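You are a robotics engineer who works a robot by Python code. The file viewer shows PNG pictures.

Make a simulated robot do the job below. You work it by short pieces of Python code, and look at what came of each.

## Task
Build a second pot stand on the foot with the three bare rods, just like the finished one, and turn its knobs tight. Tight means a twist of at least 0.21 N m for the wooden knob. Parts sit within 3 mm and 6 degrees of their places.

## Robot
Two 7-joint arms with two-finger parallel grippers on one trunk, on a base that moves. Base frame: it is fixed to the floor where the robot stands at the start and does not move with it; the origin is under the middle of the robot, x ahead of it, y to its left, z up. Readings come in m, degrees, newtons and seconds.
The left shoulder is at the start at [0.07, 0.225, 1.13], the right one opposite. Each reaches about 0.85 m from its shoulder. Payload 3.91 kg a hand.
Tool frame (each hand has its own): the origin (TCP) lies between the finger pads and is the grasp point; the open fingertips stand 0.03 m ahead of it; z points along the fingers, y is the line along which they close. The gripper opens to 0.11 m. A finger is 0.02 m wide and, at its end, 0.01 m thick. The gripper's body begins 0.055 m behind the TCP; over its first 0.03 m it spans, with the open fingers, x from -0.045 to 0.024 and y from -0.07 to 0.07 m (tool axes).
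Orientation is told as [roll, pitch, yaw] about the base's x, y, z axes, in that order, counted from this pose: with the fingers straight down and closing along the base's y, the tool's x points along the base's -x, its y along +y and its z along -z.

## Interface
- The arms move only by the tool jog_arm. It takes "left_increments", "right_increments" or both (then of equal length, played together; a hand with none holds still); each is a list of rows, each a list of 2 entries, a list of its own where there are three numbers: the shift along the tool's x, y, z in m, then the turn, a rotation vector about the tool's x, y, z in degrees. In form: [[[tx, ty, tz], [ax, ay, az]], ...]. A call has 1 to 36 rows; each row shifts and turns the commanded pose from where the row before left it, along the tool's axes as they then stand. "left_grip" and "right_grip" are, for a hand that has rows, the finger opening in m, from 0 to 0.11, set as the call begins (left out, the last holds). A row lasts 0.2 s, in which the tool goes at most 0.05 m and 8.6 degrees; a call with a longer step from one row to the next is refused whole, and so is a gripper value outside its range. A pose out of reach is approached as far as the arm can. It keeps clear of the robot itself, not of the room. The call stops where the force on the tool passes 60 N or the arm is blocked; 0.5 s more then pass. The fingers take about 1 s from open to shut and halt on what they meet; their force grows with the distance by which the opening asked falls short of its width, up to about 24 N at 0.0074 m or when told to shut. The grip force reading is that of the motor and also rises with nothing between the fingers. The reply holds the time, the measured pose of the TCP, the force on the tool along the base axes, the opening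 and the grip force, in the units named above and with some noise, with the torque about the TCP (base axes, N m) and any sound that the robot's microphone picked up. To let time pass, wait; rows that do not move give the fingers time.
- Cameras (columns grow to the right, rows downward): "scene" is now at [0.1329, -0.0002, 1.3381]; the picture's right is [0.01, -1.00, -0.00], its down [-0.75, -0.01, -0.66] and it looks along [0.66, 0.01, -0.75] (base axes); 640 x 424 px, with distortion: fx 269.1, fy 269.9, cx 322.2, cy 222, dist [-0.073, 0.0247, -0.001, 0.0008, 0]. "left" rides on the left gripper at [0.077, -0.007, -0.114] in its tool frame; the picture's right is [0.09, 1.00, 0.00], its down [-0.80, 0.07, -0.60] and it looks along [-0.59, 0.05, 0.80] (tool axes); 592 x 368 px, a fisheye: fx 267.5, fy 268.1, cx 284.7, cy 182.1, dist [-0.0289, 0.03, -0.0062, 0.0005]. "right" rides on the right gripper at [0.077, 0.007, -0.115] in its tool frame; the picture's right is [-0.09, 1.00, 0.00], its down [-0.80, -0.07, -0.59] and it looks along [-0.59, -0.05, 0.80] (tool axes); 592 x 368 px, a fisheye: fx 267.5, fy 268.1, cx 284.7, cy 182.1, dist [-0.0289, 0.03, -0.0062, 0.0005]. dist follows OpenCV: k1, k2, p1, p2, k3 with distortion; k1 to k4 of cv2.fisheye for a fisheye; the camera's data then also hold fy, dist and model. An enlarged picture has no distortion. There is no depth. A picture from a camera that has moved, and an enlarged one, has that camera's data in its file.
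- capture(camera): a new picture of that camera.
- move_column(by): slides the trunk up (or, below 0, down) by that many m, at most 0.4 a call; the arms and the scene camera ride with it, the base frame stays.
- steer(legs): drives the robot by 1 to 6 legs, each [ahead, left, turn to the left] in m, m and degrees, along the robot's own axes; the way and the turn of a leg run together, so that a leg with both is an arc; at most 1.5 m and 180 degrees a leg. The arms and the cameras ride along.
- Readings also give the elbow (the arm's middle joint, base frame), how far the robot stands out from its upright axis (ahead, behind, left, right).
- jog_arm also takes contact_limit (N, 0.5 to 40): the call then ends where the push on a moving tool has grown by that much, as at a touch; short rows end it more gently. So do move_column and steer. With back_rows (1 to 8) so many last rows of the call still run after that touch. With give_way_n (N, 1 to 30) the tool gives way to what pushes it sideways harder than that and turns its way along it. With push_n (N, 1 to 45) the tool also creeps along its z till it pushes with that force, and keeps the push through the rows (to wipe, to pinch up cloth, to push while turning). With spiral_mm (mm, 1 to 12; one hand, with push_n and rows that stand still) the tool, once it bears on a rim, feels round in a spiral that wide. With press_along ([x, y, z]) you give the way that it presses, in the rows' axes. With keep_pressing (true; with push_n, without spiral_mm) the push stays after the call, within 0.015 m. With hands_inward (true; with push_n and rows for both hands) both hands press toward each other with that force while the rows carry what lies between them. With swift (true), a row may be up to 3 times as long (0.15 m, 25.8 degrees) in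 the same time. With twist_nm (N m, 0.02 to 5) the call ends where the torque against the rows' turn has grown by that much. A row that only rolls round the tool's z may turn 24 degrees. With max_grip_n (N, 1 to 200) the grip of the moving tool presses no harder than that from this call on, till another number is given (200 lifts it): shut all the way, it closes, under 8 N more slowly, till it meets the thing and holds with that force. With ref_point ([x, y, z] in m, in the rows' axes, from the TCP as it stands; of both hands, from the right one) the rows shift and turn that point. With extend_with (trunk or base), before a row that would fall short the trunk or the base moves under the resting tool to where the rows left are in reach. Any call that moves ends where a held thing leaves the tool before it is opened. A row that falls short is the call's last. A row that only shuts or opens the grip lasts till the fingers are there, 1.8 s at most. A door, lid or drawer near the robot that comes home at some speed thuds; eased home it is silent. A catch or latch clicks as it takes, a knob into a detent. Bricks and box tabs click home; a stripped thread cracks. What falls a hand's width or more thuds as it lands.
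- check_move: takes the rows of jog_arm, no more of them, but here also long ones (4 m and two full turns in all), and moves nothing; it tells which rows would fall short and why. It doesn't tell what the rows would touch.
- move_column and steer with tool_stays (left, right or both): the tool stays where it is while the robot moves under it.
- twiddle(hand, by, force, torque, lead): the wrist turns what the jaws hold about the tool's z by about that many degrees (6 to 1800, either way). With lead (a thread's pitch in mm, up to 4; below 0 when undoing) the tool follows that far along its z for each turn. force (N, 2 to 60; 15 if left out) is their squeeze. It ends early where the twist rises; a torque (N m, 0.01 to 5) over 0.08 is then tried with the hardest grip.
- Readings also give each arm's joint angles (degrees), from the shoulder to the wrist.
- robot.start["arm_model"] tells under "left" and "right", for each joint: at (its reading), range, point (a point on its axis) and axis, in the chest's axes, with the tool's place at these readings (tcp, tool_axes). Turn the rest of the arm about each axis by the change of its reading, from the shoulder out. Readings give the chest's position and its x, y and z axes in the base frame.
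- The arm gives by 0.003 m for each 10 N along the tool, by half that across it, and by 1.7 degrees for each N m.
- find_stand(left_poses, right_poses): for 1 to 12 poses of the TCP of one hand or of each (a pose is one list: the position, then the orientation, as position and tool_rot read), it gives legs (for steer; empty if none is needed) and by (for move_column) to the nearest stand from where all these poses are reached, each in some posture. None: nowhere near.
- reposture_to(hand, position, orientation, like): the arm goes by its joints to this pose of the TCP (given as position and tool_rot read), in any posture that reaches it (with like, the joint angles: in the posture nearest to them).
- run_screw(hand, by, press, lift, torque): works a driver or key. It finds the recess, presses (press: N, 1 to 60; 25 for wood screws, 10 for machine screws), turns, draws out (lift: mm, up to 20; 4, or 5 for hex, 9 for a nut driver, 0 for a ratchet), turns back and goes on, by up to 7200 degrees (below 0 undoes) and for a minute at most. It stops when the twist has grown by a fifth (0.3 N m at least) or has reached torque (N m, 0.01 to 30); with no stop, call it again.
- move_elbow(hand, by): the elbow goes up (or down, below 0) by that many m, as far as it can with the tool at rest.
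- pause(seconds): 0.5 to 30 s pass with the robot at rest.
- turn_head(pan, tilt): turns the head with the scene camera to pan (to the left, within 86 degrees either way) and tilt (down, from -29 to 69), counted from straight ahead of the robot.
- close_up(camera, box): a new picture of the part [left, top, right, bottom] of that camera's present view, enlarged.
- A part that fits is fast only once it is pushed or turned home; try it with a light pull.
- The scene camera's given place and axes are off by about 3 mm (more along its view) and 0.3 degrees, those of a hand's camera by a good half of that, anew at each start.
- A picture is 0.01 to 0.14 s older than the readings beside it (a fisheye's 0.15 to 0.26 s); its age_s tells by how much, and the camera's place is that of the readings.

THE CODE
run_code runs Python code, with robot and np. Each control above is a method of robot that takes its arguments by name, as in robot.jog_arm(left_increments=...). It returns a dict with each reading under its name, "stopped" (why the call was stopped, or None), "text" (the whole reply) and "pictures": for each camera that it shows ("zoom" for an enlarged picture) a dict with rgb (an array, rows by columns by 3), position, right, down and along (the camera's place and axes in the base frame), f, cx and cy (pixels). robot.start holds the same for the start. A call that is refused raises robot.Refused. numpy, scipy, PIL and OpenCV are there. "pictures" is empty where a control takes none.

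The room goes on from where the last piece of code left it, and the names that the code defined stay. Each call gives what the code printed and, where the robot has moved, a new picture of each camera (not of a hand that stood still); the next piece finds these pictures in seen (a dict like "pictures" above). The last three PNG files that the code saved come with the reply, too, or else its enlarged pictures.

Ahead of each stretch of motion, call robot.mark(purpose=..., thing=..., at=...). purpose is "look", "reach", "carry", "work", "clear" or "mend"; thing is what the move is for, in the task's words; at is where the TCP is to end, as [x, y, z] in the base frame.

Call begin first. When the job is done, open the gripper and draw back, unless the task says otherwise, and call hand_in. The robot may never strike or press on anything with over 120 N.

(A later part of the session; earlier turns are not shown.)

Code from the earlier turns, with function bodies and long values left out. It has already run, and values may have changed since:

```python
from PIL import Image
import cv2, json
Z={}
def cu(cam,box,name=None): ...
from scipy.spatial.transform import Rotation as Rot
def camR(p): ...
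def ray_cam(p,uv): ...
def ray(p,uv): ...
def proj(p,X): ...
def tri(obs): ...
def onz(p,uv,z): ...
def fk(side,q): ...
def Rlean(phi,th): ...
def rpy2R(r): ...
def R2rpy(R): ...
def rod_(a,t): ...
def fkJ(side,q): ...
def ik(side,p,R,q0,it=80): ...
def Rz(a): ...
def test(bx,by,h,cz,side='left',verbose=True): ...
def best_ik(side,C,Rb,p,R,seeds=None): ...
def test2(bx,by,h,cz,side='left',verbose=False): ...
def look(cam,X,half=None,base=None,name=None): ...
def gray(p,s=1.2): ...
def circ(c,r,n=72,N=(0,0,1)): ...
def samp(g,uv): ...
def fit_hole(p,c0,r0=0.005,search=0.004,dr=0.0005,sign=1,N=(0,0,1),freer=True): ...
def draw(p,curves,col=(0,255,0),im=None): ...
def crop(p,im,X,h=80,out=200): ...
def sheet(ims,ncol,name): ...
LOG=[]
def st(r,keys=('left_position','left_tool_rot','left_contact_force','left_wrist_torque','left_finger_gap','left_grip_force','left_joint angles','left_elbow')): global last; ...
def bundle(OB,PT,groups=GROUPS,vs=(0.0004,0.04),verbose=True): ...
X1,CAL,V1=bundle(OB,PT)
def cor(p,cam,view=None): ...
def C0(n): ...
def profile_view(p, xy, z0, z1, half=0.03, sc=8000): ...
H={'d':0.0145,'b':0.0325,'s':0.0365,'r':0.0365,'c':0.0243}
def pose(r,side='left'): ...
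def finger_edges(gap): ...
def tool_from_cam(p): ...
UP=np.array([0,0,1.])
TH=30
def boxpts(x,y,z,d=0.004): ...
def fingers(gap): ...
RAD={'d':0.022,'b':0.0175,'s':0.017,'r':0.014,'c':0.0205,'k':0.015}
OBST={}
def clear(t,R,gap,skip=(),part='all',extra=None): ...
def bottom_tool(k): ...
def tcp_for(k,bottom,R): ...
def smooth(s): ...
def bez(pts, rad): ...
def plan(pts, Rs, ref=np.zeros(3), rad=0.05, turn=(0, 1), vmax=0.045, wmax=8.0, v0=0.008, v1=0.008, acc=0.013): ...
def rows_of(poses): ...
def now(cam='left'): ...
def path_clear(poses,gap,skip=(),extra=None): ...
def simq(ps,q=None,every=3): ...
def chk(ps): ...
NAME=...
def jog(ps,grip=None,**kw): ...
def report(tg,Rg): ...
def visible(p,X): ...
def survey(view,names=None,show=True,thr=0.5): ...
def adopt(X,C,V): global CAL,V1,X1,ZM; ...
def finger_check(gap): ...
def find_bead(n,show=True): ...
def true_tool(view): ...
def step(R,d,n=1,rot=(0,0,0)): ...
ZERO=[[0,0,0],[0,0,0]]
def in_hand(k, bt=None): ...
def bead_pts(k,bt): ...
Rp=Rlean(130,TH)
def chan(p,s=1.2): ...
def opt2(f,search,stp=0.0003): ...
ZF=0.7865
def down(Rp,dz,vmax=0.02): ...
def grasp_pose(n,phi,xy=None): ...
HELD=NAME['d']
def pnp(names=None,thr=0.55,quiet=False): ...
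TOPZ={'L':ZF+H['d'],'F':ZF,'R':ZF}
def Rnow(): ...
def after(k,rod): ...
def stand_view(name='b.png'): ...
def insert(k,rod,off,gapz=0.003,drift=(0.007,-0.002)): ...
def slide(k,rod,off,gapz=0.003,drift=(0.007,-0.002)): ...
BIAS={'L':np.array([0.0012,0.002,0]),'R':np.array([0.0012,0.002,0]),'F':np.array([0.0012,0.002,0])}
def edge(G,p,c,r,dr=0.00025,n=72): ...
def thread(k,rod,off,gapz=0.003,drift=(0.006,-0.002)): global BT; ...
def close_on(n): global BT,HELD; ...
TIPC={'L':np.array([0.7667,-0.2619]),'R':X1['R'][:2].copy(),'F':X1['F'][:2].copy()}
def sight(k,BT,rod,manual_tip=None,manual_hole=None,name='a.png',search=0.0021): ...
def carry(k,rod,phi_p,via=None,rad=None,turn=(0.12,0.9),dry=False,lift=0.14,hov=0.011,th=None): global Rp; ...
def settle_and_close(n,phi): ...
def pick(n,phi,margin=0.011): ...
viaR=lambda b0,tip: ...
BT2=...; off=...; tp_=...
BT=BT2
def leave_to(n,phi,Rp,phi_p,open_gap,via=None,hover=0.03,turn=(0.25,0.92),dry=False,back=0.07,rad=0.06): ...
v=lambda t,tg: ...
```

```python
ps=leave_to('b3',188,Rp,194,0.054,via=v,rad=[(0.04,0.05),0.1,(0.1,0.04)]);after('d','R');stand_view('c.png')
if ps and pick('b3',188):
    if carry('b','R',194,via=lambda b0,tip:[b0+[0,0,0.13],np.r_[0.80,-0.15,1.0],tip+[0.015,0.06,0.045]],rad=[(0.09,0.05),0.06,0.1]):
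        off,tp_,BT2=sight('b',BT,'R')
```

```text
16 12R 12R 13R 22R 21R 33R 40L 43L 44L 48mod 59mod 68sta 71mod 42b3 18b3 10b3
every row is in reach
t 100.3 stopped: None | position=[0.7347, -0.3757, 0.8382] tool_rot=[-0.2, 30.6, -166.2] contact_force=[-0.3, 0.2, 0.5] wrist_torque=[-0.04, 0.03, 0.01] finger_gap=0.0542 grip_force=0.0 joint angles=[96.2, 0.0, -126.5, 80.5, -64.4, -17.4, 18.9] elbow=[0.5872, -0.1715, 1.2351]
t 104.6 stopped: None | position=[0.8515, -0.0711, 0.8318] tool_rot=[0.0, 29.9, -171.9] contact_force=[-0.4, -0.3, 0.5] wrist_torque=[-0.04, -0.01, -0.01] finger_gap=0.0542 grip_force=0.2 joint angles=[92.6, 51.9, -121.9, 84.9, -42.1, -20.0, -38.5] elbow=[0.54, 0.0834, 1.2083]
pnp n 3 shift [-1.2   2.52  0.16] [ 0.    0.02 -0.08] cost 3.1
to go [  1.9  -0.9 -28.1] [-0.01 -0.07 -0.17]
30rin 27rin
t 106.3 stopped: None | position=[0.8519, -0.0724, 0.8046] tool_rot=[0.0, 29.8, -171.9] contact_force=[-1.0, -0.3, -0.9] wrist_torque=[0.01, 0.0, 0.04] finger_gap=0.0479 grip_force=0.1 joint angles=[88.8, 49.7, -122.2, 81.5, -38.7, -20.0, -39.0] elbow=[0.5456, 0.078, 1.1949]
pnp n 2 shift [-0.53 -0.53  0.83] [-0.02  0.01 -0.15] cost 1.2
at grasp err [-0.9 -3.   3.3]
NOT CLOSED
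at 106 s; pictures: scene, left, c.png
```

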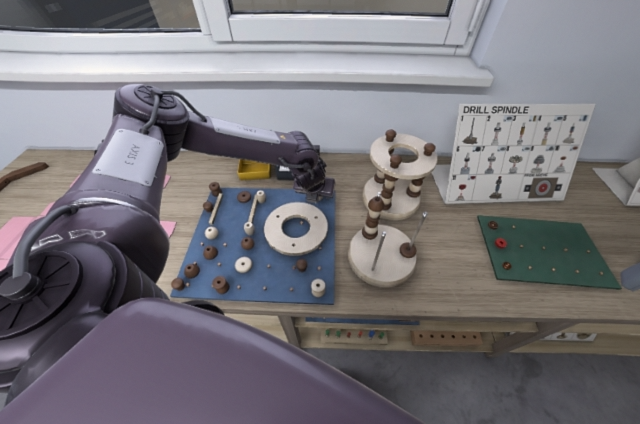

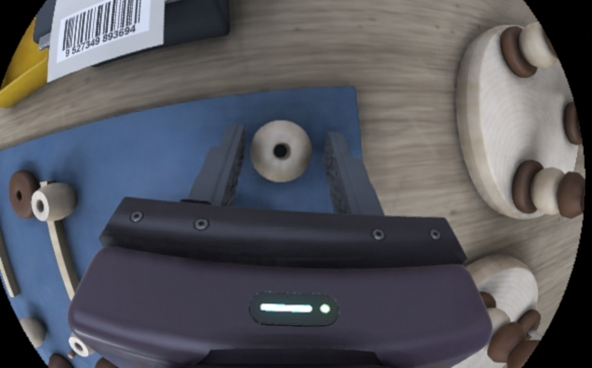

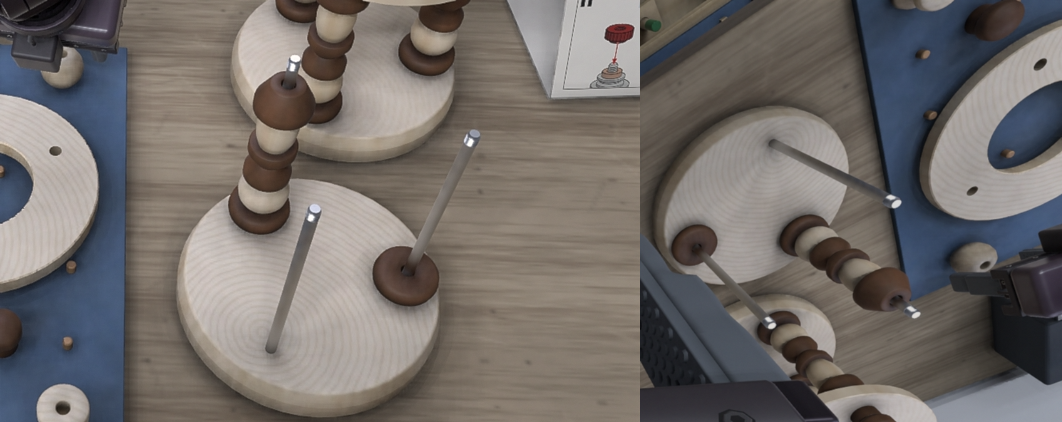

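```python
def settle_and_close(n,phi):
    k=n[0];tg,Rg=grasp_pose(n,phi);t,R=pnp();e=t-tg;print('at grasp err',(e*1000).round(1))
    if np.abs(e).max()>0.006: print('NOT CLOSED');return False
    if np.hypot(*e[:2])>0.0022 or e[2]>(0.0016 if k in 'dc' else 0.0028):
        r=jog(step(R,-e*0.85)+[ZERO],contact_limit=3);t,R=pnp();e=t-tg;print('at grasp err',(e*1000).round(1))
        if np.hypot(*e[:2])>0.0025 or e[2]>(0.002 if k in 'dc' else 0.003): print('NOT CLOSED');return False
    return close_on(n)
if settle_and_close('b3',188):
    if carry('b','R',194,via=lambda b0,tip:[b0+[0,0,0.13],np.r_[0.80,-0.15,1.0],tip+[0.015,0.06,0.045]],rad=[(0.09,0.05),0.06,0.1]):
        off,tp_,BT2=sight('b',BT,'R')
```

```text
pnp n 2 shift [-0.53 -0.53  0.83] [-0.02  0.01 -0.15] cost 1.2
at grasp err [-0.9 -3.   3.3]
t 107.1 stopped: None | position=[0.8526, -0.0711, 0.8012] tool_rot=[-0.1, 29.7, -171.8] contact_force=[-0.1, 0.8, 1.1] wrist_torque=[-0.02, 0.03, 0.01] finger_gap=0.0479 grip_force=0.1 joint angles=[88.5, 49.8, -122.3, 81.2, -38.2, -19.8, -39.4] elbow=[0.5474, 0.0764, 1.1971]
pnp n 2 shift [ 0.04 -0.86  0.54] [-0.03 -0.   -0.09] cost 0.7
at grasp err [-0.4 -0.2 -1.3]
t 108.3 stopped: None | position=[0.8526, -0.0707, 0.8009] tool_rot=[0.0, 29.6, -171.8] contact_force=[0.0, -1.1, 0.1] wrist_torque=[-0.01, 0.02, 0.0] finger_gap=0.0353 grip_force=23.6 joint angles=[88.5, 49.8, -122.2, 81.0, -38.2, -19.6, -39.5] elbow=[0.5474, 0.0764, 1.1971]
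top in tool [ 0.0055 -0.0005  0.0069] [ 0.0061 -0.0006  0.0073] 0.79
14 31rin 32rin 50rin 78mod 79mod 85mod 76mod 66L 47L 46L 49L 41R 28R 20R
every row is in reach
t 112.4 stopped: None | position=[0.7371, -0.3745, 1.0013] tool_rot=[-0.1, 30.0, -166.4] contact_force=[-0.7, 0.7, 0.8] wrist_torque=[0.0, 0.03, 0.03] finger_gap=0.0353 grip_force=23.9 joint angles=[119.7, 3.7, -121.9, 92.0, -70.9, 0.5, 20.5] elbow=[0.5554, -0.148, 1.3498]
cam-pose err mm [ 1.08  0.64 -1.11] deg [ 0.26 -0.26 -0.35] | reading err [ 1.13 -0.18 -2.01] [ 0.08  0.02 -0.35]
hole [199.8 171.4] 0.38 tip [204.6 195.5] 0.35 shift mm [ -1.63  -1.43 -11.94] tip at [ 0.7446 -0.3726  0.9546] BT [-0.0098 -0.0002  0.0356]
at 112 s; pictures: scene, left, b.png, a.png
```

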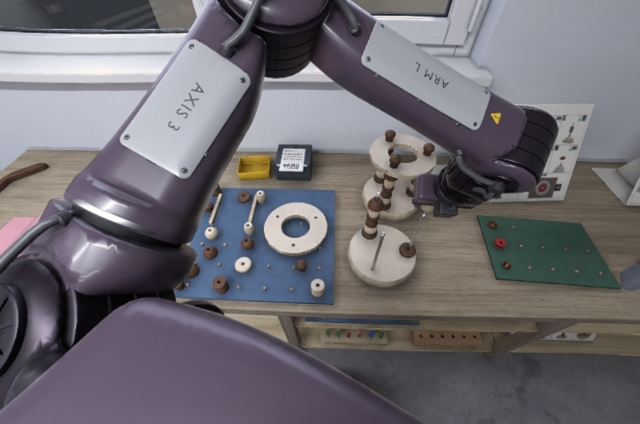

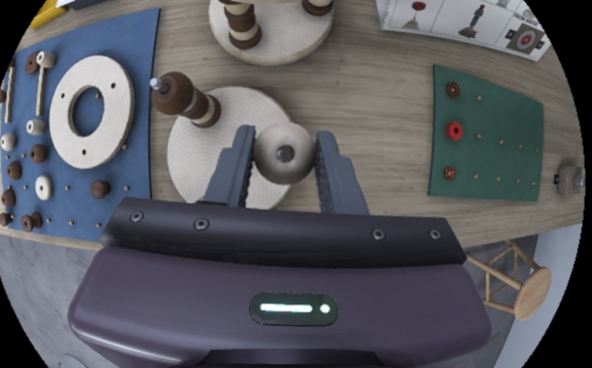

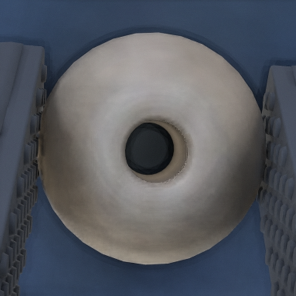

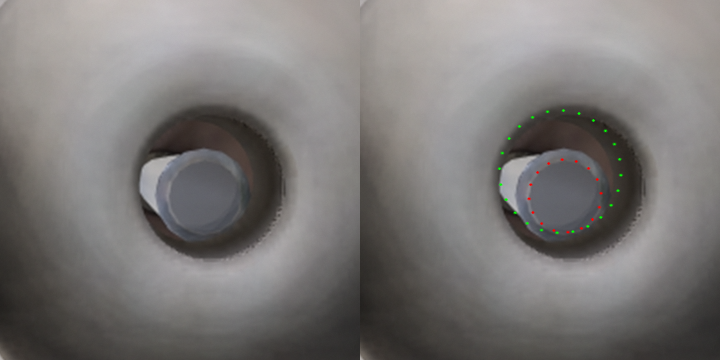

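```python
_sight=sight
def sight(k,BT,rod,fixed=False,**kw):
    if fixed:
        base=robot.capture(camera='left')['pictures']['left'];tt,RR=tool_from_cam(base);b=tt+RR@BT
        p=cor(look('left',b,22,base),'left');kw['manual_hole']=proj(p,b)[0]-120
    return _sight(k,BT,rod,**kw)
def thread(k,rod,off,gapz=0.003,drift=(0.006,-0.002)):
    global BT
    t,R=Rnow()
    if np.hypot(*off[:2])>0.0013:
        dz=min(0,off[2]+0.004);r=jog(step(R,[off[0]*0.85,off[1]*0.85,dz],2)+[ZERO])
        off,tp_,_=sight(k,BT,rod,fixed=True,search=0.0026)
        if np.hypot(*off[:2])>0.0017: print('CHECK');return False
    z1=max(-0.004,min(-0.001,off[2]+0.003));rows=step(R,[off[0]*0.85,off[1]*0.85,z1])
    rows+=step(R,[0,0,off[2]-z1-0.012],3);r=jog(rows,contact_limit=8)
    if r['stopped']: print('STOPPED');return False
    zb=X1[rod][2]-0.012;goal=max(TOPZ[rod]+gapz,ZF+0.018);dz=zb-goal
    if dz>0.002:
        f=np.array(r['left_contact_force'][:2]);e=np.clip(f*0.00015,-0.0005,0.0005) if np.linalg.norm(f)>1.5 else 0*f
        ps=plan([np.zeros(3),[drift[0]*dz+e[0],drift[1]*dz+e[1],-dz]],[R,R],vmax=0.02,v0=0.005,v1=0.005,acc=0.006);c=chk(ps)
        if not c.startswith('every'): print(c);return False
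        r=jog(ps)
    t1,R1=now();print('bottom',t1+R1@BT,'goal',goal)
    return r['stopped'] is None and np.linalg.norm(r['left_contact_force'])<6
off,tp_,BT=sight('b',BT,'R',manual_hole=(192,178),name='b.png')
ok=thread('b','R',off,drift=(0,0))
v=lambda t,tg:[np.r_[t[:2],1.025],np.r_[0.66,-0.12,1.025],tg+[0.02,0,0.10]]
leave_to('sC',122,Rp,194,0.046,via=v,rad=[(0.04,0.05),0.1,(0.1,0.04)],turn=(0.3,0.9),dry=True)
```

```text
hole [192. 178.] -1 tip [203.3 196.4] 0.36 shift mm [ -1.06  -1.77 -11.94] tip at [ 0.7445 -0.3725  0.9546] BT [-0.0103 -0.0007  0.0354]
t 113.1 stopped: None | position=[0.7335, -0.3739, 0.9921] tool_rot=[-0.1, 30.0, -166.5] contact_force=[0.9, 0.5, -0.3] wrist_torque=[0.0, -0.01, 0.0] finger_gap=0.0353 grip_force=24.1 joint angles=[118.7, 3.4, -122.3, 92.1, -70.5, -0.4, 21.1] elbow=[0.5604, -0.1483, 1.3463]
hole [192. 178.] -1 tip [204.3 184.6] 0.52 shift mm [-0.18 -1.2  -3.53] tip at [ 0.7424 -0.3719  0.9546] BT [-0.0103 -0.0007  0.0354]
t 114.3 stopped: None | position=[0.7354, -0.3761, 0.9778] tool_rot=[0.0, 30.0, -166.5] contact_force=[0.2, -0.2, 0.3] wrist_torque=[0.0, -0.02, 0.02] finger_gap=0.0353 grip_force=23.8 joint angles=[117.0, 2.9, -123.1, 91.6, -69.6, -1.9, 21.5] elbow=[0.5629, -0.1521, 1.3408]
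t 116.5 stopped: None | position=[0.735, -0.3752, 0.8375] tool_rot=[-0.1, 30.0, -166.5] contact_force=[0.3, 0.2, 0.7] wrist_torque=[0.0, -0.01, 0.02] finger_gap=0.0353 grip_force=24.4 joint angles=[97.4, -0.2, -127.2, 81.1, -63.9, -16.0, 19.1] elbow=[0.5888, -0.1756, 1.2342]
bottom [ 0.7418 -0.3729  0.8034] goal 0.8045
20 14R 14R 15R 17R 18R 31R 49R 62F 65F 86F 116sta 146F 157kC 144xb 120xb 99sC 63sC 32sC 9sC 5sC
every row is in reach
at 117 s; pictures: scene, left, b.png, a.png
```

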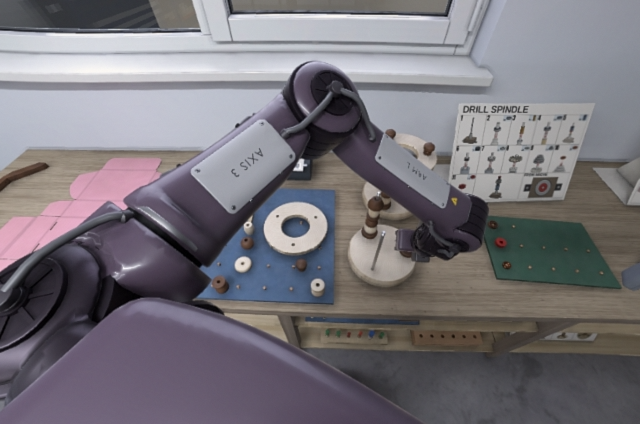

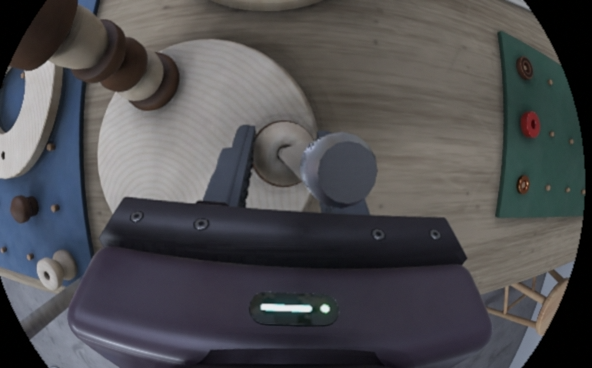

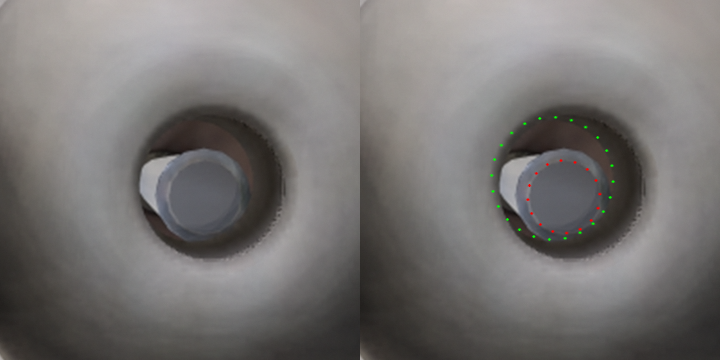

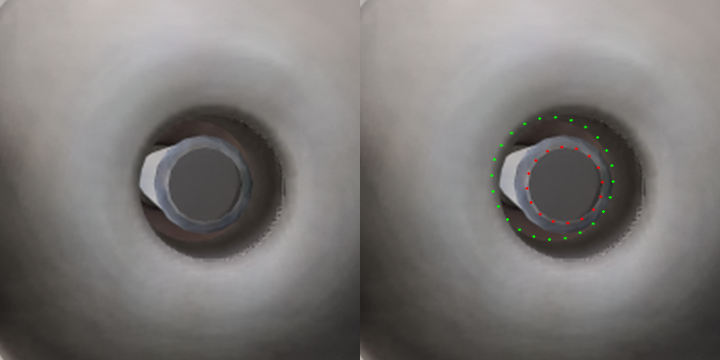

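```python
RAD['s']=0.0172
ps=leave_to('sC',134,Rp,194,0.046,via=v,rad=[(0.04,0.05),0.1,(0.1,0.04)],turn=(0.3,0.9),hover=0.036);after('b','R');stand_view('c.png')
BIAS['R']=np.array([-0.0005,0.0,0.002])
if ps and pick('sC',134):
    if carry('s','R',194,via=lambda b0,tip:[b0+[0,0,0.07],np.r_[0.62,-0.09,0.99],tip+[-0.03,0.06,0.05]],rad=[(0.035,0.1),0.1,0.1],turn=(0.2,0.9)):
        off,tp_,BT2=sight('s',BT,'R')
```

```text
20 14sta 14R 15R 17R 19R 29R 46R 63F 64F 82F 111sta 142sta 157kC 144xb 121xb 102sC 66sC 36sC 14sC 7sC
every row is in reach
t 117.5 stopped: None | position=[0.7349, -0.3748, 0.838] tool_rot=[-0.2, 30.0, -166.5] contact_force=[0.0, -0.3, -0.7] wrist_torque=[-0.01, 0.0, 0.02] finger_gap=0.0465 grip_force=0.1 joint angles=[97.5, -0.1, -127.2, 81.2, -63.9, -16.0, 19.1] elbow=[0.5888, -0.1756, 1.2342]
t 122.6 stopped: None | position=[0.4802, 0.0575, 0.8379] tool_rot=[0.1, 29.8, 134.1] contact_force=[-0.1, -0.3, 1.2] wrist_torque=[0.02, 0.0, 0.0] finger_gap=0.0465 grip_force=0.0 joint angles=[88.2, 137.9, -123.1, 128.1, -41.9, 3.9, -141.5] elbow=[0.1364, 0.1582, 1.2067]
pnp n 5 shift [-0.39  1.7   1.12] [-0.03  0.01 -0.02] cost 2.3
to go [  1.3  -1.6 -36.9] [ 0.02 -0.12 -0.09]
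17peg 15peg
t 124.7 stopped: None | position=[0.4813, 0.0538, 0.7998] tool_rot=[0.1, 29.9, 134.1] contact_force=[-0.1, 0.0, -0.1] wrist_torque=[0.0, 0.02, 0.02] finger_gap=0.0465 grip_force=0.0 joint angles=[83.1, 129.6, -129.7, 124.2, -28.9, 3.6, -141.0] elbow=[0.1711, 0.1814, 1.2182]
pnp n 4 shift [-0.67  1.49  1.57] [-0.08 -0.   -0.02] cost 3.5
at grasp err [-0.7 -2.1  1.3]
t 126.2 stopped: None | position=[0.4804, 0.055, 0.8013] tool_rot=[0.0, 30.0, 134.0] contact_force=[-0.3, 0.3, 1.9] wrist_torque=[-0.02, -0.03, 0.0] finger_gap=0.0331 grip_force=24.1 joint angles=[82.9, 129.8, -129.7, 124.2, -28.6, 3.7, -141.2] elbow=[0.1718, 0.1805, 1.2153]
top in tool [ 0.0072 -0.0024  0.0017] [ 0.0077 -0.0009  0.002 ] 0.89
17 6peg 20peg 51peg 78xd 107xd 132xb 150kC 166kC 140F 107F 74F 58F 54F 55R 42R 27R 18R
left hand would fall short: row 7, 8, 9, 10, 11, 12, 13, 14, 15 (row 7: joint 4, 5 at its end (1 is at the shoulder); short by 0.029 m and 4.0 degrees; another posture of the arm reaches the last pose; with extend_with the robot looks for a place from which the rows are in reach)
at 126 s; pictures: scene, left, c.png, b.png
```

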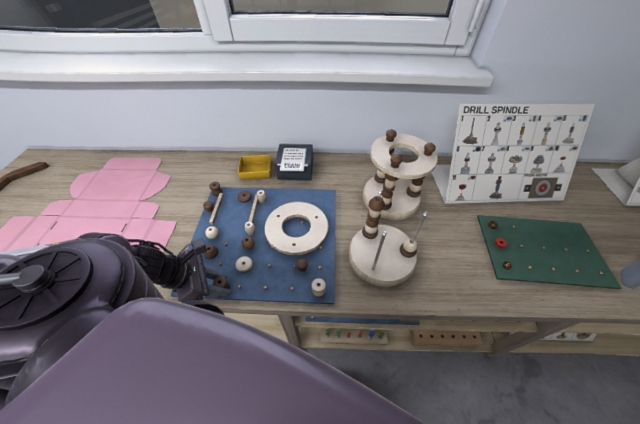

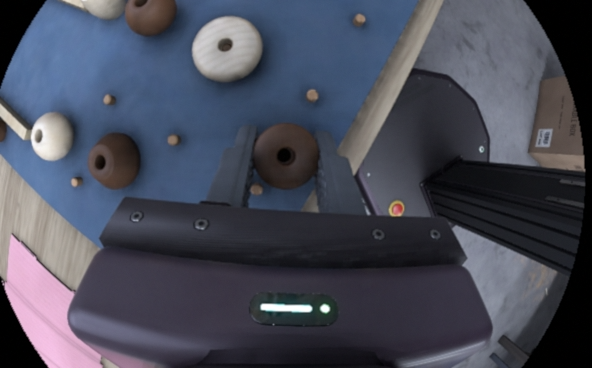

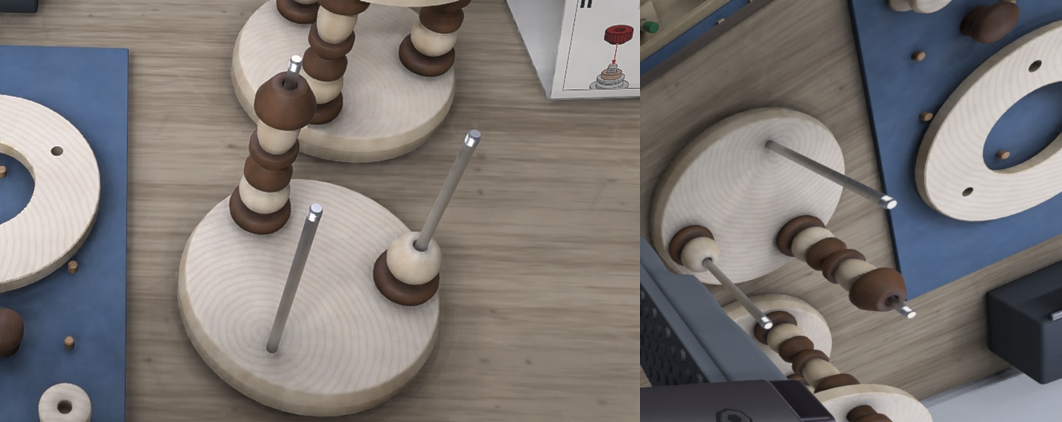

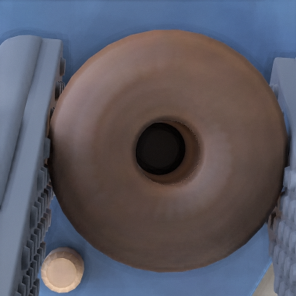

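```python
viaW=lambda b0,tip:[b0+[0,0,0.07],np.r_[0.69,-0.07,0.975],tip+[-0.015,0.07,0.05]]
if carry('s','R',194,via=viaW,rad=[(0.035,0.08),0.12,0.1],turn=(0.3,0.9)):
    off,tp_,BT2=sight('s',BT,'R')
```

```text
18 6peg 19peg 49peg 71xd 91xb 106xb 127xb 149kC 149sta 118sta 93L 69L 53L 51L 53R 41R 26R 18R
every row is in reach
t 131.1 stopped: None | position=[0.739, -0.3743, 0.9984] tool_rot=[-0.2, 30.0, -165.9] contact_force=[-0.2, 0.3, 0.2] wrist_torque=[0.03, -0.03, 0.01] finger_gap=0.0331 grip_force=24.3 joint angles=[118.3, 4.1, -120.7, 91.0, -72.2, -0.6, 20.0] elbow=[0.5608, -0.1458, 1.3412]
cam-pose err mm [ 1.91  1.13 -1.32] deg [ 0.16 -0.19  0.12] | reading err [ 2.74  0.7  -3.54] [0.17 0.04 0.2 ]
hole [192.  183.4] 0.73 tip [195.1 200.3] 0.74 shift mm [ -1.26  -1.14 -11.71] tip at [ 0.7438 -0.3726  0.9546] BT [-0.011  -0.0006  0.0333]
at 131 s; pictures: scene, left, a.png
```

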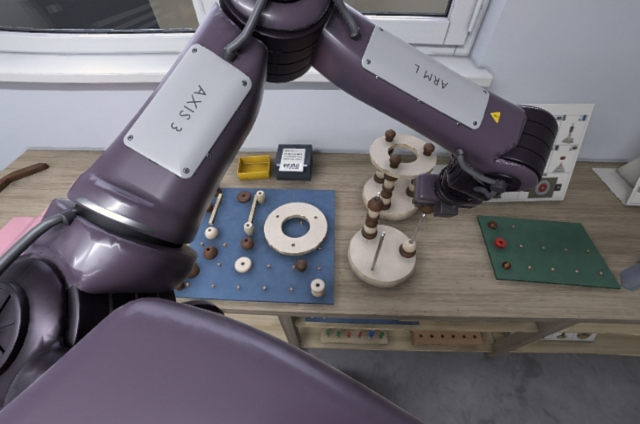

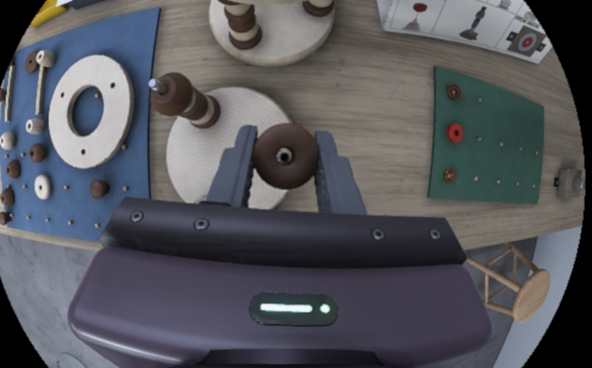

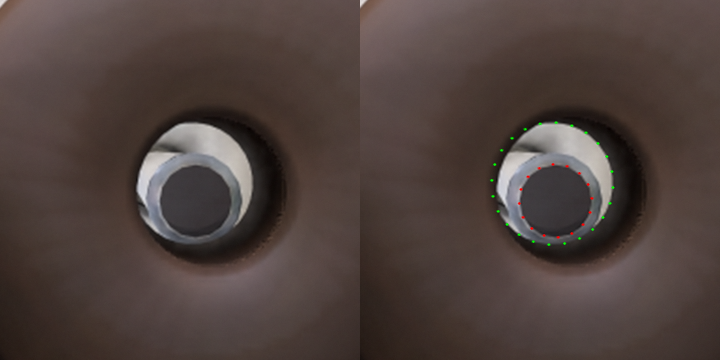

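```python
BT=BT2
if thread('s','R',off,drift=(0,0)):
    v=lambda t,tg:[np.r_[t[:2],1.025],np.r_[0.71,-0.10,1.025],tg+[0.005,0,0.11]]
    ps=leave_to('r2',200,Rp,194,0.043,via=v,rad=[(0.04,0.05),0.12,(0.1,0.04)],turn=(0.3,0.9),hover=0.036)
    if ps: after('s','R');stand_view('c.png')
```

```text
t 131.8 stopped: None | position=[0.7363, -0.3751, 0.9922] tool_rot=[-0.2, 30.0, -165.8] contact_force=[0.6, -0.1, 0.4] wrist_torque=[0.01, 0.04, -0.03] finger_gap=0.0331 grip_force=23.5 joint angles=[117.4, 3.7, -121.1, 90.8, -71.8, -1.3, 20.4] elbow=[0.5616, -0.1484, 1.3395]
hole [192.  183.4] -1 tip [197.  199.7] 0.7 shift mm [-1.1  -0.94 -4.2 ] tip at [ 0.7421 -0.3731  0.9546] BT [-0.011  -0.0006  0.0333]
t 133.4 stopped: None | position=[0.7358, -0.3763, 0.9736] tool_rot=[-0.2, 30.1, -165.9] contact_force=[0.8, 0.3, -1.5] wrist_torque=[0.06, -0.06, 0.04] finger_gap=0.0331 grip_force=23.9 joint angles=[116.1, 2.5, -122.7, 90.6, -70.3, -2.3, 21.6] elbow=[0.5636, -0.1546, 1.3355]
t 135.5 stopped: None | position=[0.736, -0.3771, 0.8701] tool_rot=[-0.2, 30.1, -165.9] contact_force=[2.3, 3.6, 1.2] wrist_torque=[-0.02, 0.02, 0.03] finger_gap=0.0331 grip_force=23.8 joint angles=[102.5, -0.3, -127.1, 84.1, -65.1, -12.3, 21.4] elbow=[0.5821, -0.1724, 1.2618]
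bottom [ 0.7418 -0.3734  0.8361] goal 0.8364999999999999
18 13R 13R 15R 16R 24R 41R 50L 47L 62L 90sta 121sta 154F 136r2 105r2 74r2 42r2 18r2 9r2
every row is in reach
t 137.8 stopped: None | position=[0.7373, -0.3767, 0.87] tool_rot=[-0.3, 30.0, -166.0] contact_force=[0.1, -0.5, 0.2] wrist_torque=[-0.02, -0.01, 0.01] finger_gap=0.0428 grip_force=0.0 joint angles=[102.5, -0.1, -127.2, 84.0, -64.9, -12.3, 21.0] elbow=[0.5829, -0.1721, 1.2645]
t 142.8 stopped: None | position=[0.6591, 0.066, 0.8401] tool_rot=[0.2, 29.8, -160.1] contact_force=[-0.2, -0.4, -0.1] wrist_torque=[-0.03, 0.02, -0.01] finger_gap=0.0428 grip_force=0.1 joint angles=[95.7, 98.7, -124.5, 120.1, -41.3, -36.3, -50.1] elbow=[0.334, 0.2058, 1.1948]
at 143 s; pictures: scene, left, a.png, c.png
```

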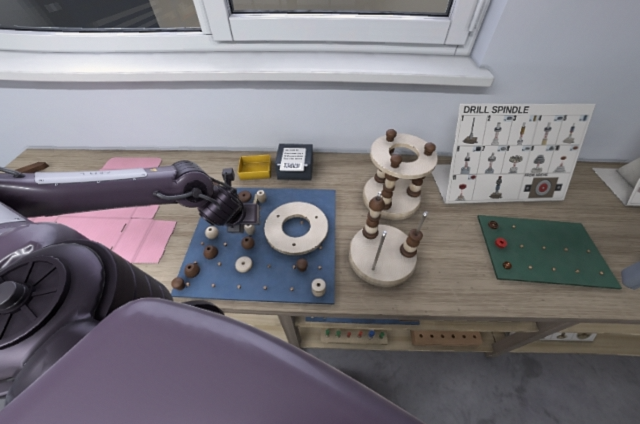

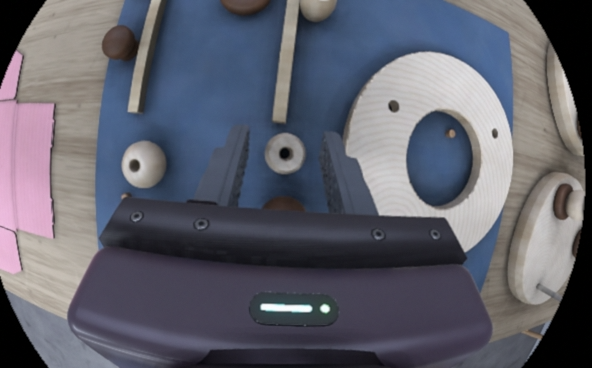

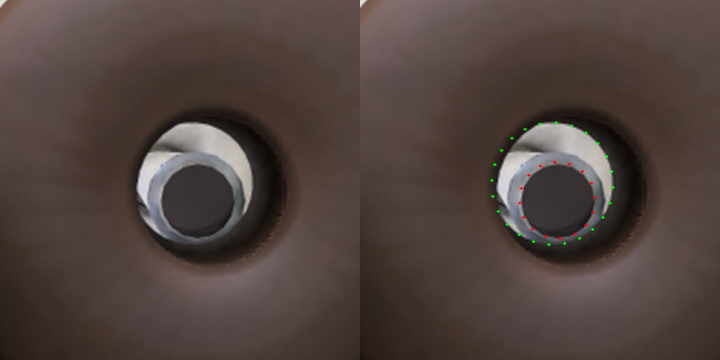

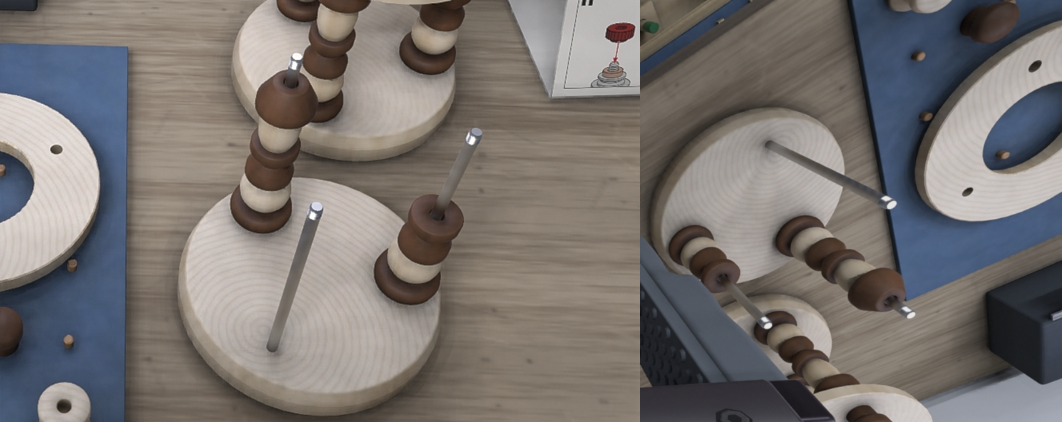

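```python
def thread(k,rod,off,gapz=0.003,drift=(0.006,-0.002)):
    global BT
    t,R=Rnow()
    if np.hypot(*off[:2])>0.0015:
        dz=min(0,off[2]+0.004);r=jog(step(R,[off[0]*0.9,off[1]*0.9,dz],2)+[ZERO]*2)
        off,tp_,_=sight(k,BT,rod,fixed=True,search=0.0026)
        if np.hypot(*off[:2])>0.0017: print('CHECK');return False
    z1=max(-0.004,min(-0.001,off[2]+0.003));rows=step(R,[off[0]*0.8,off[1]*0.8,z1])
    rows+=step(R,[0,0,off[2]-z1-0.012],3);r=jog(rows,contact_limit=8)
    if r['stopped']: print('STOPPED');return False
    zb=X1[rod][2]-0.012;goal=max(TOPZ[rod]+gapz,ZF+0.018);dz=zb-goal
    if dz>0.002:
        f=np.array(r['left_contact_force'][:2]);e=np.clip(f*0.00015,-0.0005,0.0005) if np.linalg.norm(f)>1.5 else 0*f
        ps=plan([np.zeros(3),[drift[0]*dz+e[0],drift[1]*dz+e[1],-dz]],[R,R],vmax=0.02,v0=0.005,v1=0.005,acc=0.006);c=chk(ps)
        if not c.startswith('every'): print(c);return False
        r=jog(ps)
    t1,R1=now();print('bottom',t1+R1@BT,'goal',goal)
    return r['stopped'] is None and np.linalg.norm(r['left_contact_force'])<6
BIAS['R']=np.array([-0.0012,-0.0005,0.002])
if pick('r2',200,0.010):
    if carry('r','R',190,via=lambda b0,tip:[b0+[0,0,0.12],np.r_[0.72,-0.10,0.99],tip+[-0.005,0.07,0.05]],rad=[(0.08,0.08),0.12,0.1]):
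        off,tp_,BT2=sight('r',BT,'R')
```

```text
pnp n 4 shift [-0.41  1.35 -0.7 ] [ 0.08  0.02 -0.02] cost 2.2
to go [  0.1  -1.  -37. ] [0.11 0.15 0.15]
12bar 10bar
t 144.8 stopped: None | position=[0.6581, 0.0649, 0.8009] tool_rot=[0.2, 29.7, -160.0] contact_force=[-0.4, 0.4, -0.6] wrist_torque=[0.02, 0.01, 0.01] finger_gap=0.0379 grip_force=0.1 joint angles=[90.9, 93.5, -128.6, 115.7, -31.1, -36.5, -51.3] elbow=[0.3581, 0.2033, 1.1966]
pnp n 4 shift [-1.54 -1.06  2.51] [-0.    0.01 -0.14] cost 3.9
at grasp err [ 0.3 -2.2  1.7]
t 145.6 stopped: None | position=[0.6586, 0.0679, 0.7995] tool_rot=[0.2, 29.7, -160.1] contact_force=[0.7, 0.5, 0.1] wrist_torque=[-0.03, 0.02, 0.01] finger_gap=0.0379 grip_force=0.1 joint angles=[90.6, 93.5, -128.7, 115.4, -30.6, -36.3, -51.7] elbow=[0.3581, 0.2033, 1.1966]
pnp n 4 shift [-0.34 -1.58  0.06] [-0.06 -0.05  0.01] cost 2.9
at grasp err [ 0.4 -0.4 -2.2]
t 146.4 stopped: None | position=[0.6588, 0.0683, 0.7994] tool_rot=[0.3, 29.7, -160.0] contact_force=[-0.7, -0.4, 0.4] wrist_torque=[0.03, 0.0, 0.01] finger_gap=0.0274 grip_force=24.2 joint angles=[90.6, 93.5, -128.7, 115.3, -30.6, -36.1, -51.7] elbow=[0.3581, 0.2033, 1.1966]
top in tool [ 0.0084 -0.0002  0.0016] [ 0.0087 -0.0006  0.0018] 0.89
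17 6bar 15bar 30xb 64xb 100xb 132xb 155rin 145F 116sta 89sta 64L 51L 50L 52R 40R 24R 16R
every row is in reach
t 151.3 stopped: None | position=[0.7348, -0.376, 0.999] tool_rot=[-0.3, 29.6, -169.8] contact_force=[0.6, 0.2, 0.4] wrist_torque=[-0.02, -0.01, -0.02] finger_gap=0.0274 grip_force=23.8 joint angles=[119.8, 4.9, -121.7, 93.1, -69.5, -0.2, 17.6] elbow=[0.5601, -0.142, 1.3477]
cam-pose err mm [ 0.77 -1.16 -1.79] deg [0.19 0.21 0.27] | reading err [ 0.47 -0.79 -2.27] [0.19 0.44 0.35]
hole [192.4 186.7] 0.38 tip [162.1 179.1] 0.34 shift mm [ -0.1    2.15 -11.18] tip at [ 0.7428 -0.3719  0.9546] BT [-0.0098 -0.0007  0.0333]
at 151 s; pictures: scene, left, b.png, a.png
```

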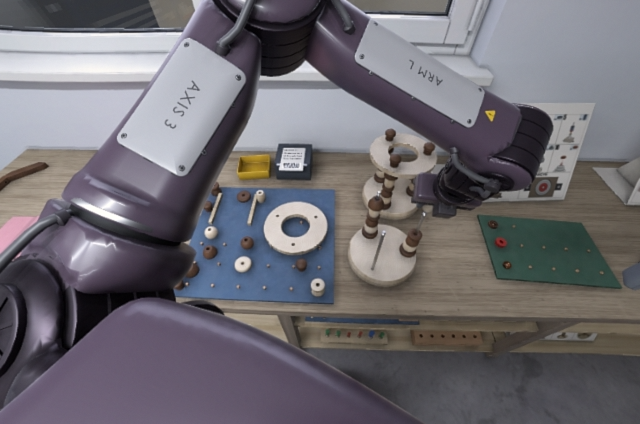

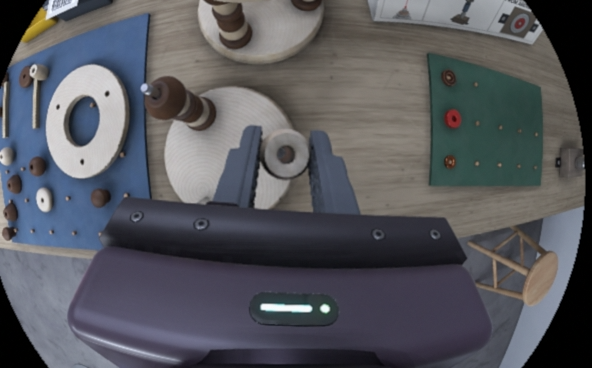

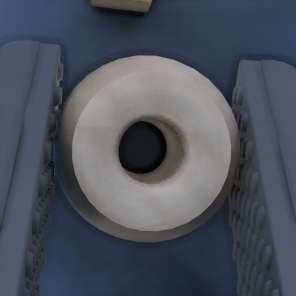

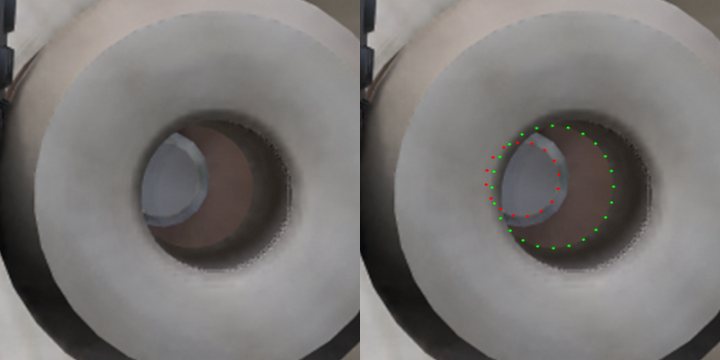

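```python
BT=BT2
if thread('r','R',off,drift=(0,0)):
    v=lambda t,tg:[np.r_[t[:2],1.025],np.r_[0.68,-0.04,1.02],tg+[0.02,-0.01,0.10]]
    ps=leave_to('c2',176,Rp,190,0.052,via=v,rad=[(0.04,0.05),0.14,(0.1,0.04)],turn=(0.3,0.9),hover=0.03)
    if ps: after('r','R');stand_view('c.png')
```

```text
t 152.2 stopped: None | position=[0.7361, -0.3736, 0.9907] tool_rot=[-0.2, 29.8, -169.7] contact_force=[-0.3, 0.6, 0.5] wrist_torque=[-0.01, -0.02, 0.0] finger_gap=0.0274 grip_force=24.1 joint angles=[119.0, 5.0, -122.1, 93.3, -69.0, -1.1, 17.8] elbow=[0.5619, -0.1433, 1.3419]
hole [192.4 178.6] -1 tip [211.  195.5] 0.54 shift mm [-0.95 -1.93 -4.79] tip at [ 0.7419 -0.3715  0.9546] BT [-0.0098 -0.0007  0.0333]
CHECK
at 152 s; pictures: scene, left, a.png
```

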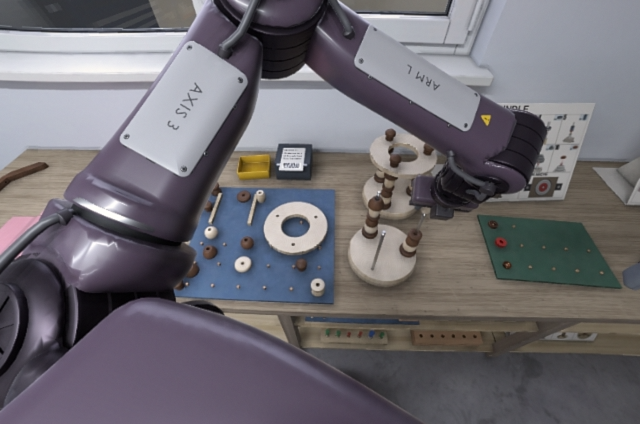

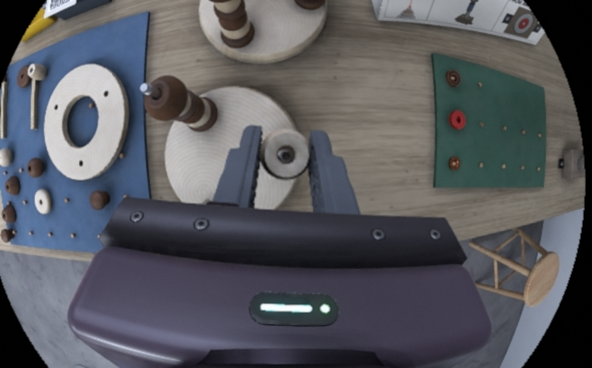

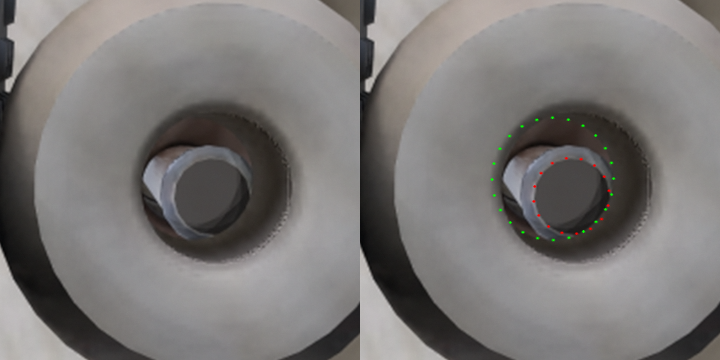

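```python
ok=thread('r','R',off*[0.85,0.85,1],drift=(0,0))
if ok:
    v=lambda t,tg:[np.r_[t[:2],1.025],np.r_[0.68,-0.04,1.02],tg+[0.02,-0.01,0.10]]
    ps=leave_to('c2',176,Rp,190,0.052,via=v,rad=[(0.04,0.05),0.14,(0.1,0.04)],turn=(0.3,0.9),hover=0.03)
    if ps: after('r','R');stand_view('c.png')
```

```text
t 153.1 stopped: None | position=[0.737, -0.3717, 0.9865] tool_rot=[-0.1, 30.0, -169.5] contact_force=[0.3, 0.0, 4.6] wrist_torque=[-0.01, -0.02, 0.0] finger_gap=0.0274 grip_force=23.8 joint angles=[118.4, 5.1, -122.5, 93.2, -68.6, -2.0, 17.9] elbow=[0.5632, -0.1398, 1.34]
hole [192.4 178.6] -1 tip [201.1 196.1] 0.45 shift mm [-1.12 -0.98  0.11] tip at [ 0.744  -0.3719  0.9546] BT [-0.0098 -0.0007  0.0333]
t 154.4 stopped: stopped in row 4 (left hand): the force on the tool changed by as much as was asked; the commanded pose now lies on the row's line, as far along as the tool got | position=[0.7366, -0.3729, 0.9849] tool_rot=[-0.3, 29.7, -169.7] contact_force=[0.7, 0.1, -0.4] wrist_torque=[0.01, 0.02, 0.01] finger_gap=0.0275 grip_force=24.2 joint angles=[118.2, 5.1, -122.3, 93.2, -68.8, -1.9, 17.7] elbow=[0.5639, -0.1416, 1.3385]
STOPPED
at 154 s; pictures: scene, left, a.png
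```

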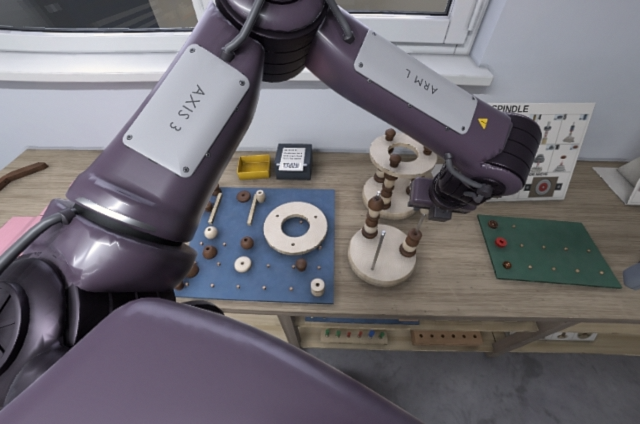

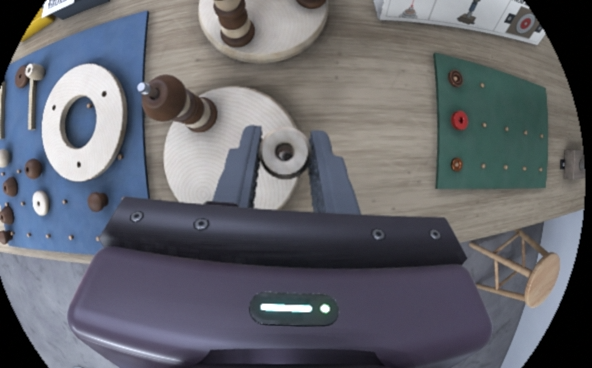

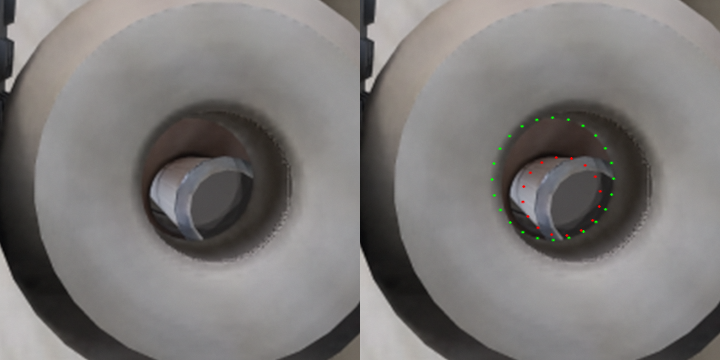

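```python
for l in LOG[-5:]: print(l['time'],l['left_position'],l['chest position'],l['chest axes'][2],l['trunk travel left (down, up)'],l['right_position'],l['robot x, y, heading'])
print(LOG[-1]['text']);print(LOG[-2]['text'][:300])
off,tp_,_=sight('r',BT,'R',fixed=True,search=0.003)
base=robot.capture(camera='left')['pictures']['left'];tt,RR=tool_from_cam(base);print(tt+RR@BT)
p=look('left',tt+RR@BT,40,base);look('scene',X1['R'],22,name='sv')
Image.fromarray(np.hstack([p['rgb'][85:507],Z['sv']['rgb']])).save('b.png')
```

```text
146.4 [0.6588, 0.0683, 0.7994] [0.1842, -0.2989, 1.2088] [0.0027, 0.0005, 1.0] [-0.704, 0.236] [0.5054, -0.6008, 1.1976] [0.1848, -0.3009, -12.0]
151.3 [0.7348, -0.376, 0.999] [0.1866, -0.2994, 1.2075] [0.0034, -0.0017, 1.0] [-0.704, 0.236] [0.505, -0.602, 1.1988] [0.1848, -0.3009, -12.0]
152.2 [0.7361, -0.3736, 0.9907] [0.1866, -0.2995, 1.2075] [0.0034, -0.0018, 1.0] [-0.704, 0.236] [0.5049, -0.6022, 1.1987] [0.1849, -0.3009, -12.0]
153.1 [0.737, -0.3717, 0.9865] [0.1857, -0.3009, 1.2071] [0.0029, -0.0017, 1.0] [-0.704, 0.236] [0.5046, -0.6022, 1.1988] [0.1849, -0.3009, -12.0]
154.4 [0.7366, -0.3729, 0.9849] [0.1863, -0.3006, 1.2075] [0.0037, -0.002, 1.0] [-0.703, 0.237] [0.5052, -0.6025, 1.1986] [0.1848, -0.3009, -12.0]
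time: 154.4
left_position: [0.7366, -0.3729, 0.9849]
left_tool_rot: [-0.3, 29.7, -169.7]
left_contact_force: [0.7, 0.1, -0.4]
left_wrist_torque: [0.01, 0.02, 0.01]
left_finger_gap: 0.0275
left_grip_force: 24.2
left_joint angles: [118.2, 5.1, -122.3, 93.2, -68.8, -1.9, 17.7]
left_elbow: [0.5639, -0.1416, 1.3385]
right_position: [0.5052, -0.6025, 1.1986]
right_tool_rot: [0.0, 0.2, -12.1]
right_contact_force: [-0.1, 0.2, 0.8]
right_wrist_torque: [-0.01, -0.02, -0.02]
right_finger_gap: 0.1101
right_grip_force: 0.0
right_joint angles: [-8.2, 143.1, 39.3, 117.0, -77.3, 55.6, 147.5]
right_elbow: [0.217, -0.7114, 1.4516]
left joints allow a turn about the tool's z of: [200.0, -160.0]
trunk travel left (down, up): [-0.703, 0.237]
robot x, y, heading: [0.1848, -0.3009, -12.0]
stands out: [0.588, 0.265, 0.3, 0.474]
chest position: [0.1863, -0.3006, 1.2075]
chest axes: [[0.9773, -0.2118, -0.004], [0.2118, 0.9773, 0.0011], [0.0037, -0.002, 1.0]]
head pan, tilt: [32.0, 52.0]
stopped in row 4 (left hand): the force on the tool changed by as much as was asked; the commanded pose now lies on the row's line, as far along as the tool got
time: 153.1
left_position: [0.737, -0.3717, 0.9865]
left_tool_rot: [-0.1, 30.0, -169.5]
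left_contact_force: [0.3, 0.0, 4.6]
left_mean force: [0.81, -0.57, 4.63]
left_wrist_torque: [-0.01, -0.02, 0.0]
left_finger_gap: 0.0274
left_grip_force: 23.8
left_joint angles: [118.4, 5.1, -122.5, 93.2, -68.6, -
hole [192.4 178.6] -1 tip [203.6 197. ] 0.38 shift mm [-1.11 -1.09  2.42] tip at [ 0.7426 -0.3713  0.9546] BT [-0.0098 -0.0007  0.0333]
[ 0.7437 -0.3702  0.9521]
at 154 s; pictures: a.png, b.png
```

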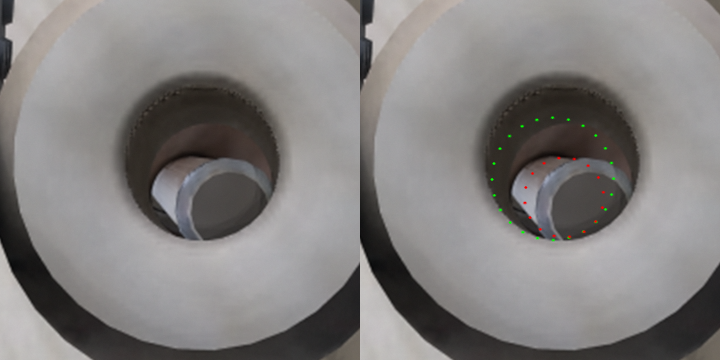

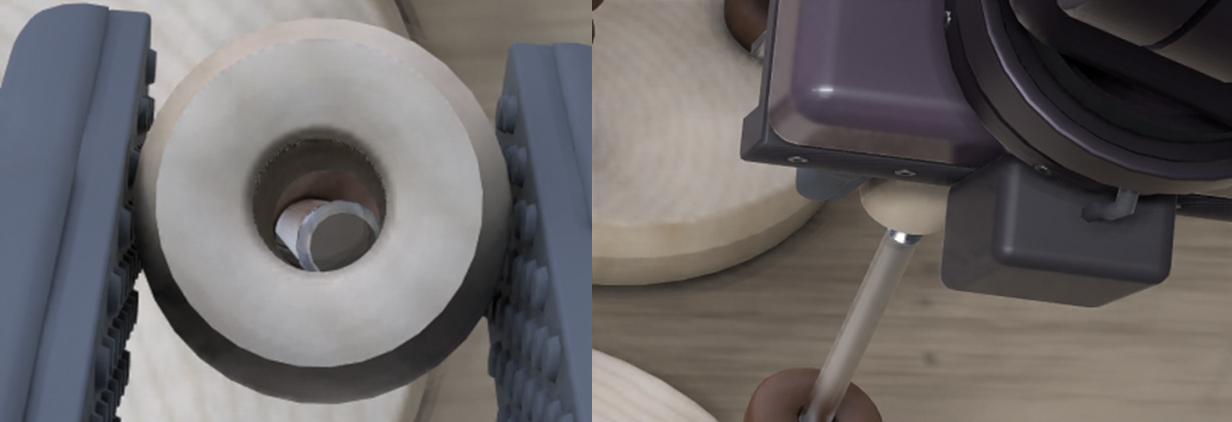

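```python
base=robot.capture(camera='left')['pictures']['left'];tt,RR=tool_from_cam(base);b=tt+RR@BT
p=cor(look('left',b,22,base),'left');G=chan(p,1.2)
hb=onz(p,np.array([212,185])+120,b[2]);ht=onz(p,np.array([202.5,163.5])+120,b[2]+H['r']);tp_=onz(p,np.array([228,206])+120,b[2]-0.0005)
ax=(ht-hb)/np.linalg.norm(ht-hb);print('axis',ax,np.degrees(np.arccos(ax[2])),'off',(tp_-hb)*1000)
im=draw(p,[circ(hb,0.00465,24),circ(ht,0.00465,24)]);im=draw(p,[circ(tp_,0.003,16)],(255,0,0),im)
Image.fromarray(cv2.resize(im[170:420,200:450],None,fx=2.5,fy=2.5)).save('a.png')
w=np.cross(ax,UP);Rfix=Rot.from_rotvec(w/np.linalg.norm(w)*np.arcsin(np.linalg.norm(w))).as_matrix()
BTn=RR.T@(hb-tt);t,R=Rnow();R2=Rfix@R;b0=t+R@BTn
ps=plan([b0,b0+[0,0,0.003],b0+[(tp_-hb)[0],(tp_-hb)[1],0.005]],[R,R2],ref=BTn,rad=0.002,turn=(0.3,1),vmax=0.004,v0=0.003,v1=0.002,wmax=2.5)
dn=plan([ps[-1][0],ps[-1][0]-[0,0,0.087]],[R2,R2])
print(len(ps),R2rpy(R2),path_clear(ps+dn[1:],0.03,('R','stackR','foot')),chk(ps+dn[1:]))
```

```text
axis [0.0383 0.0697 0.9968] 4.5624317688005505 off [-1.2493 -1.628  -0.5   ]
4 [  -4.4912   32.5292 -171.9032] 60F 62F 64F 55F 38F 21F 19F 19F every row is in reach
at 154 s; pictures: scene, a.png
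```

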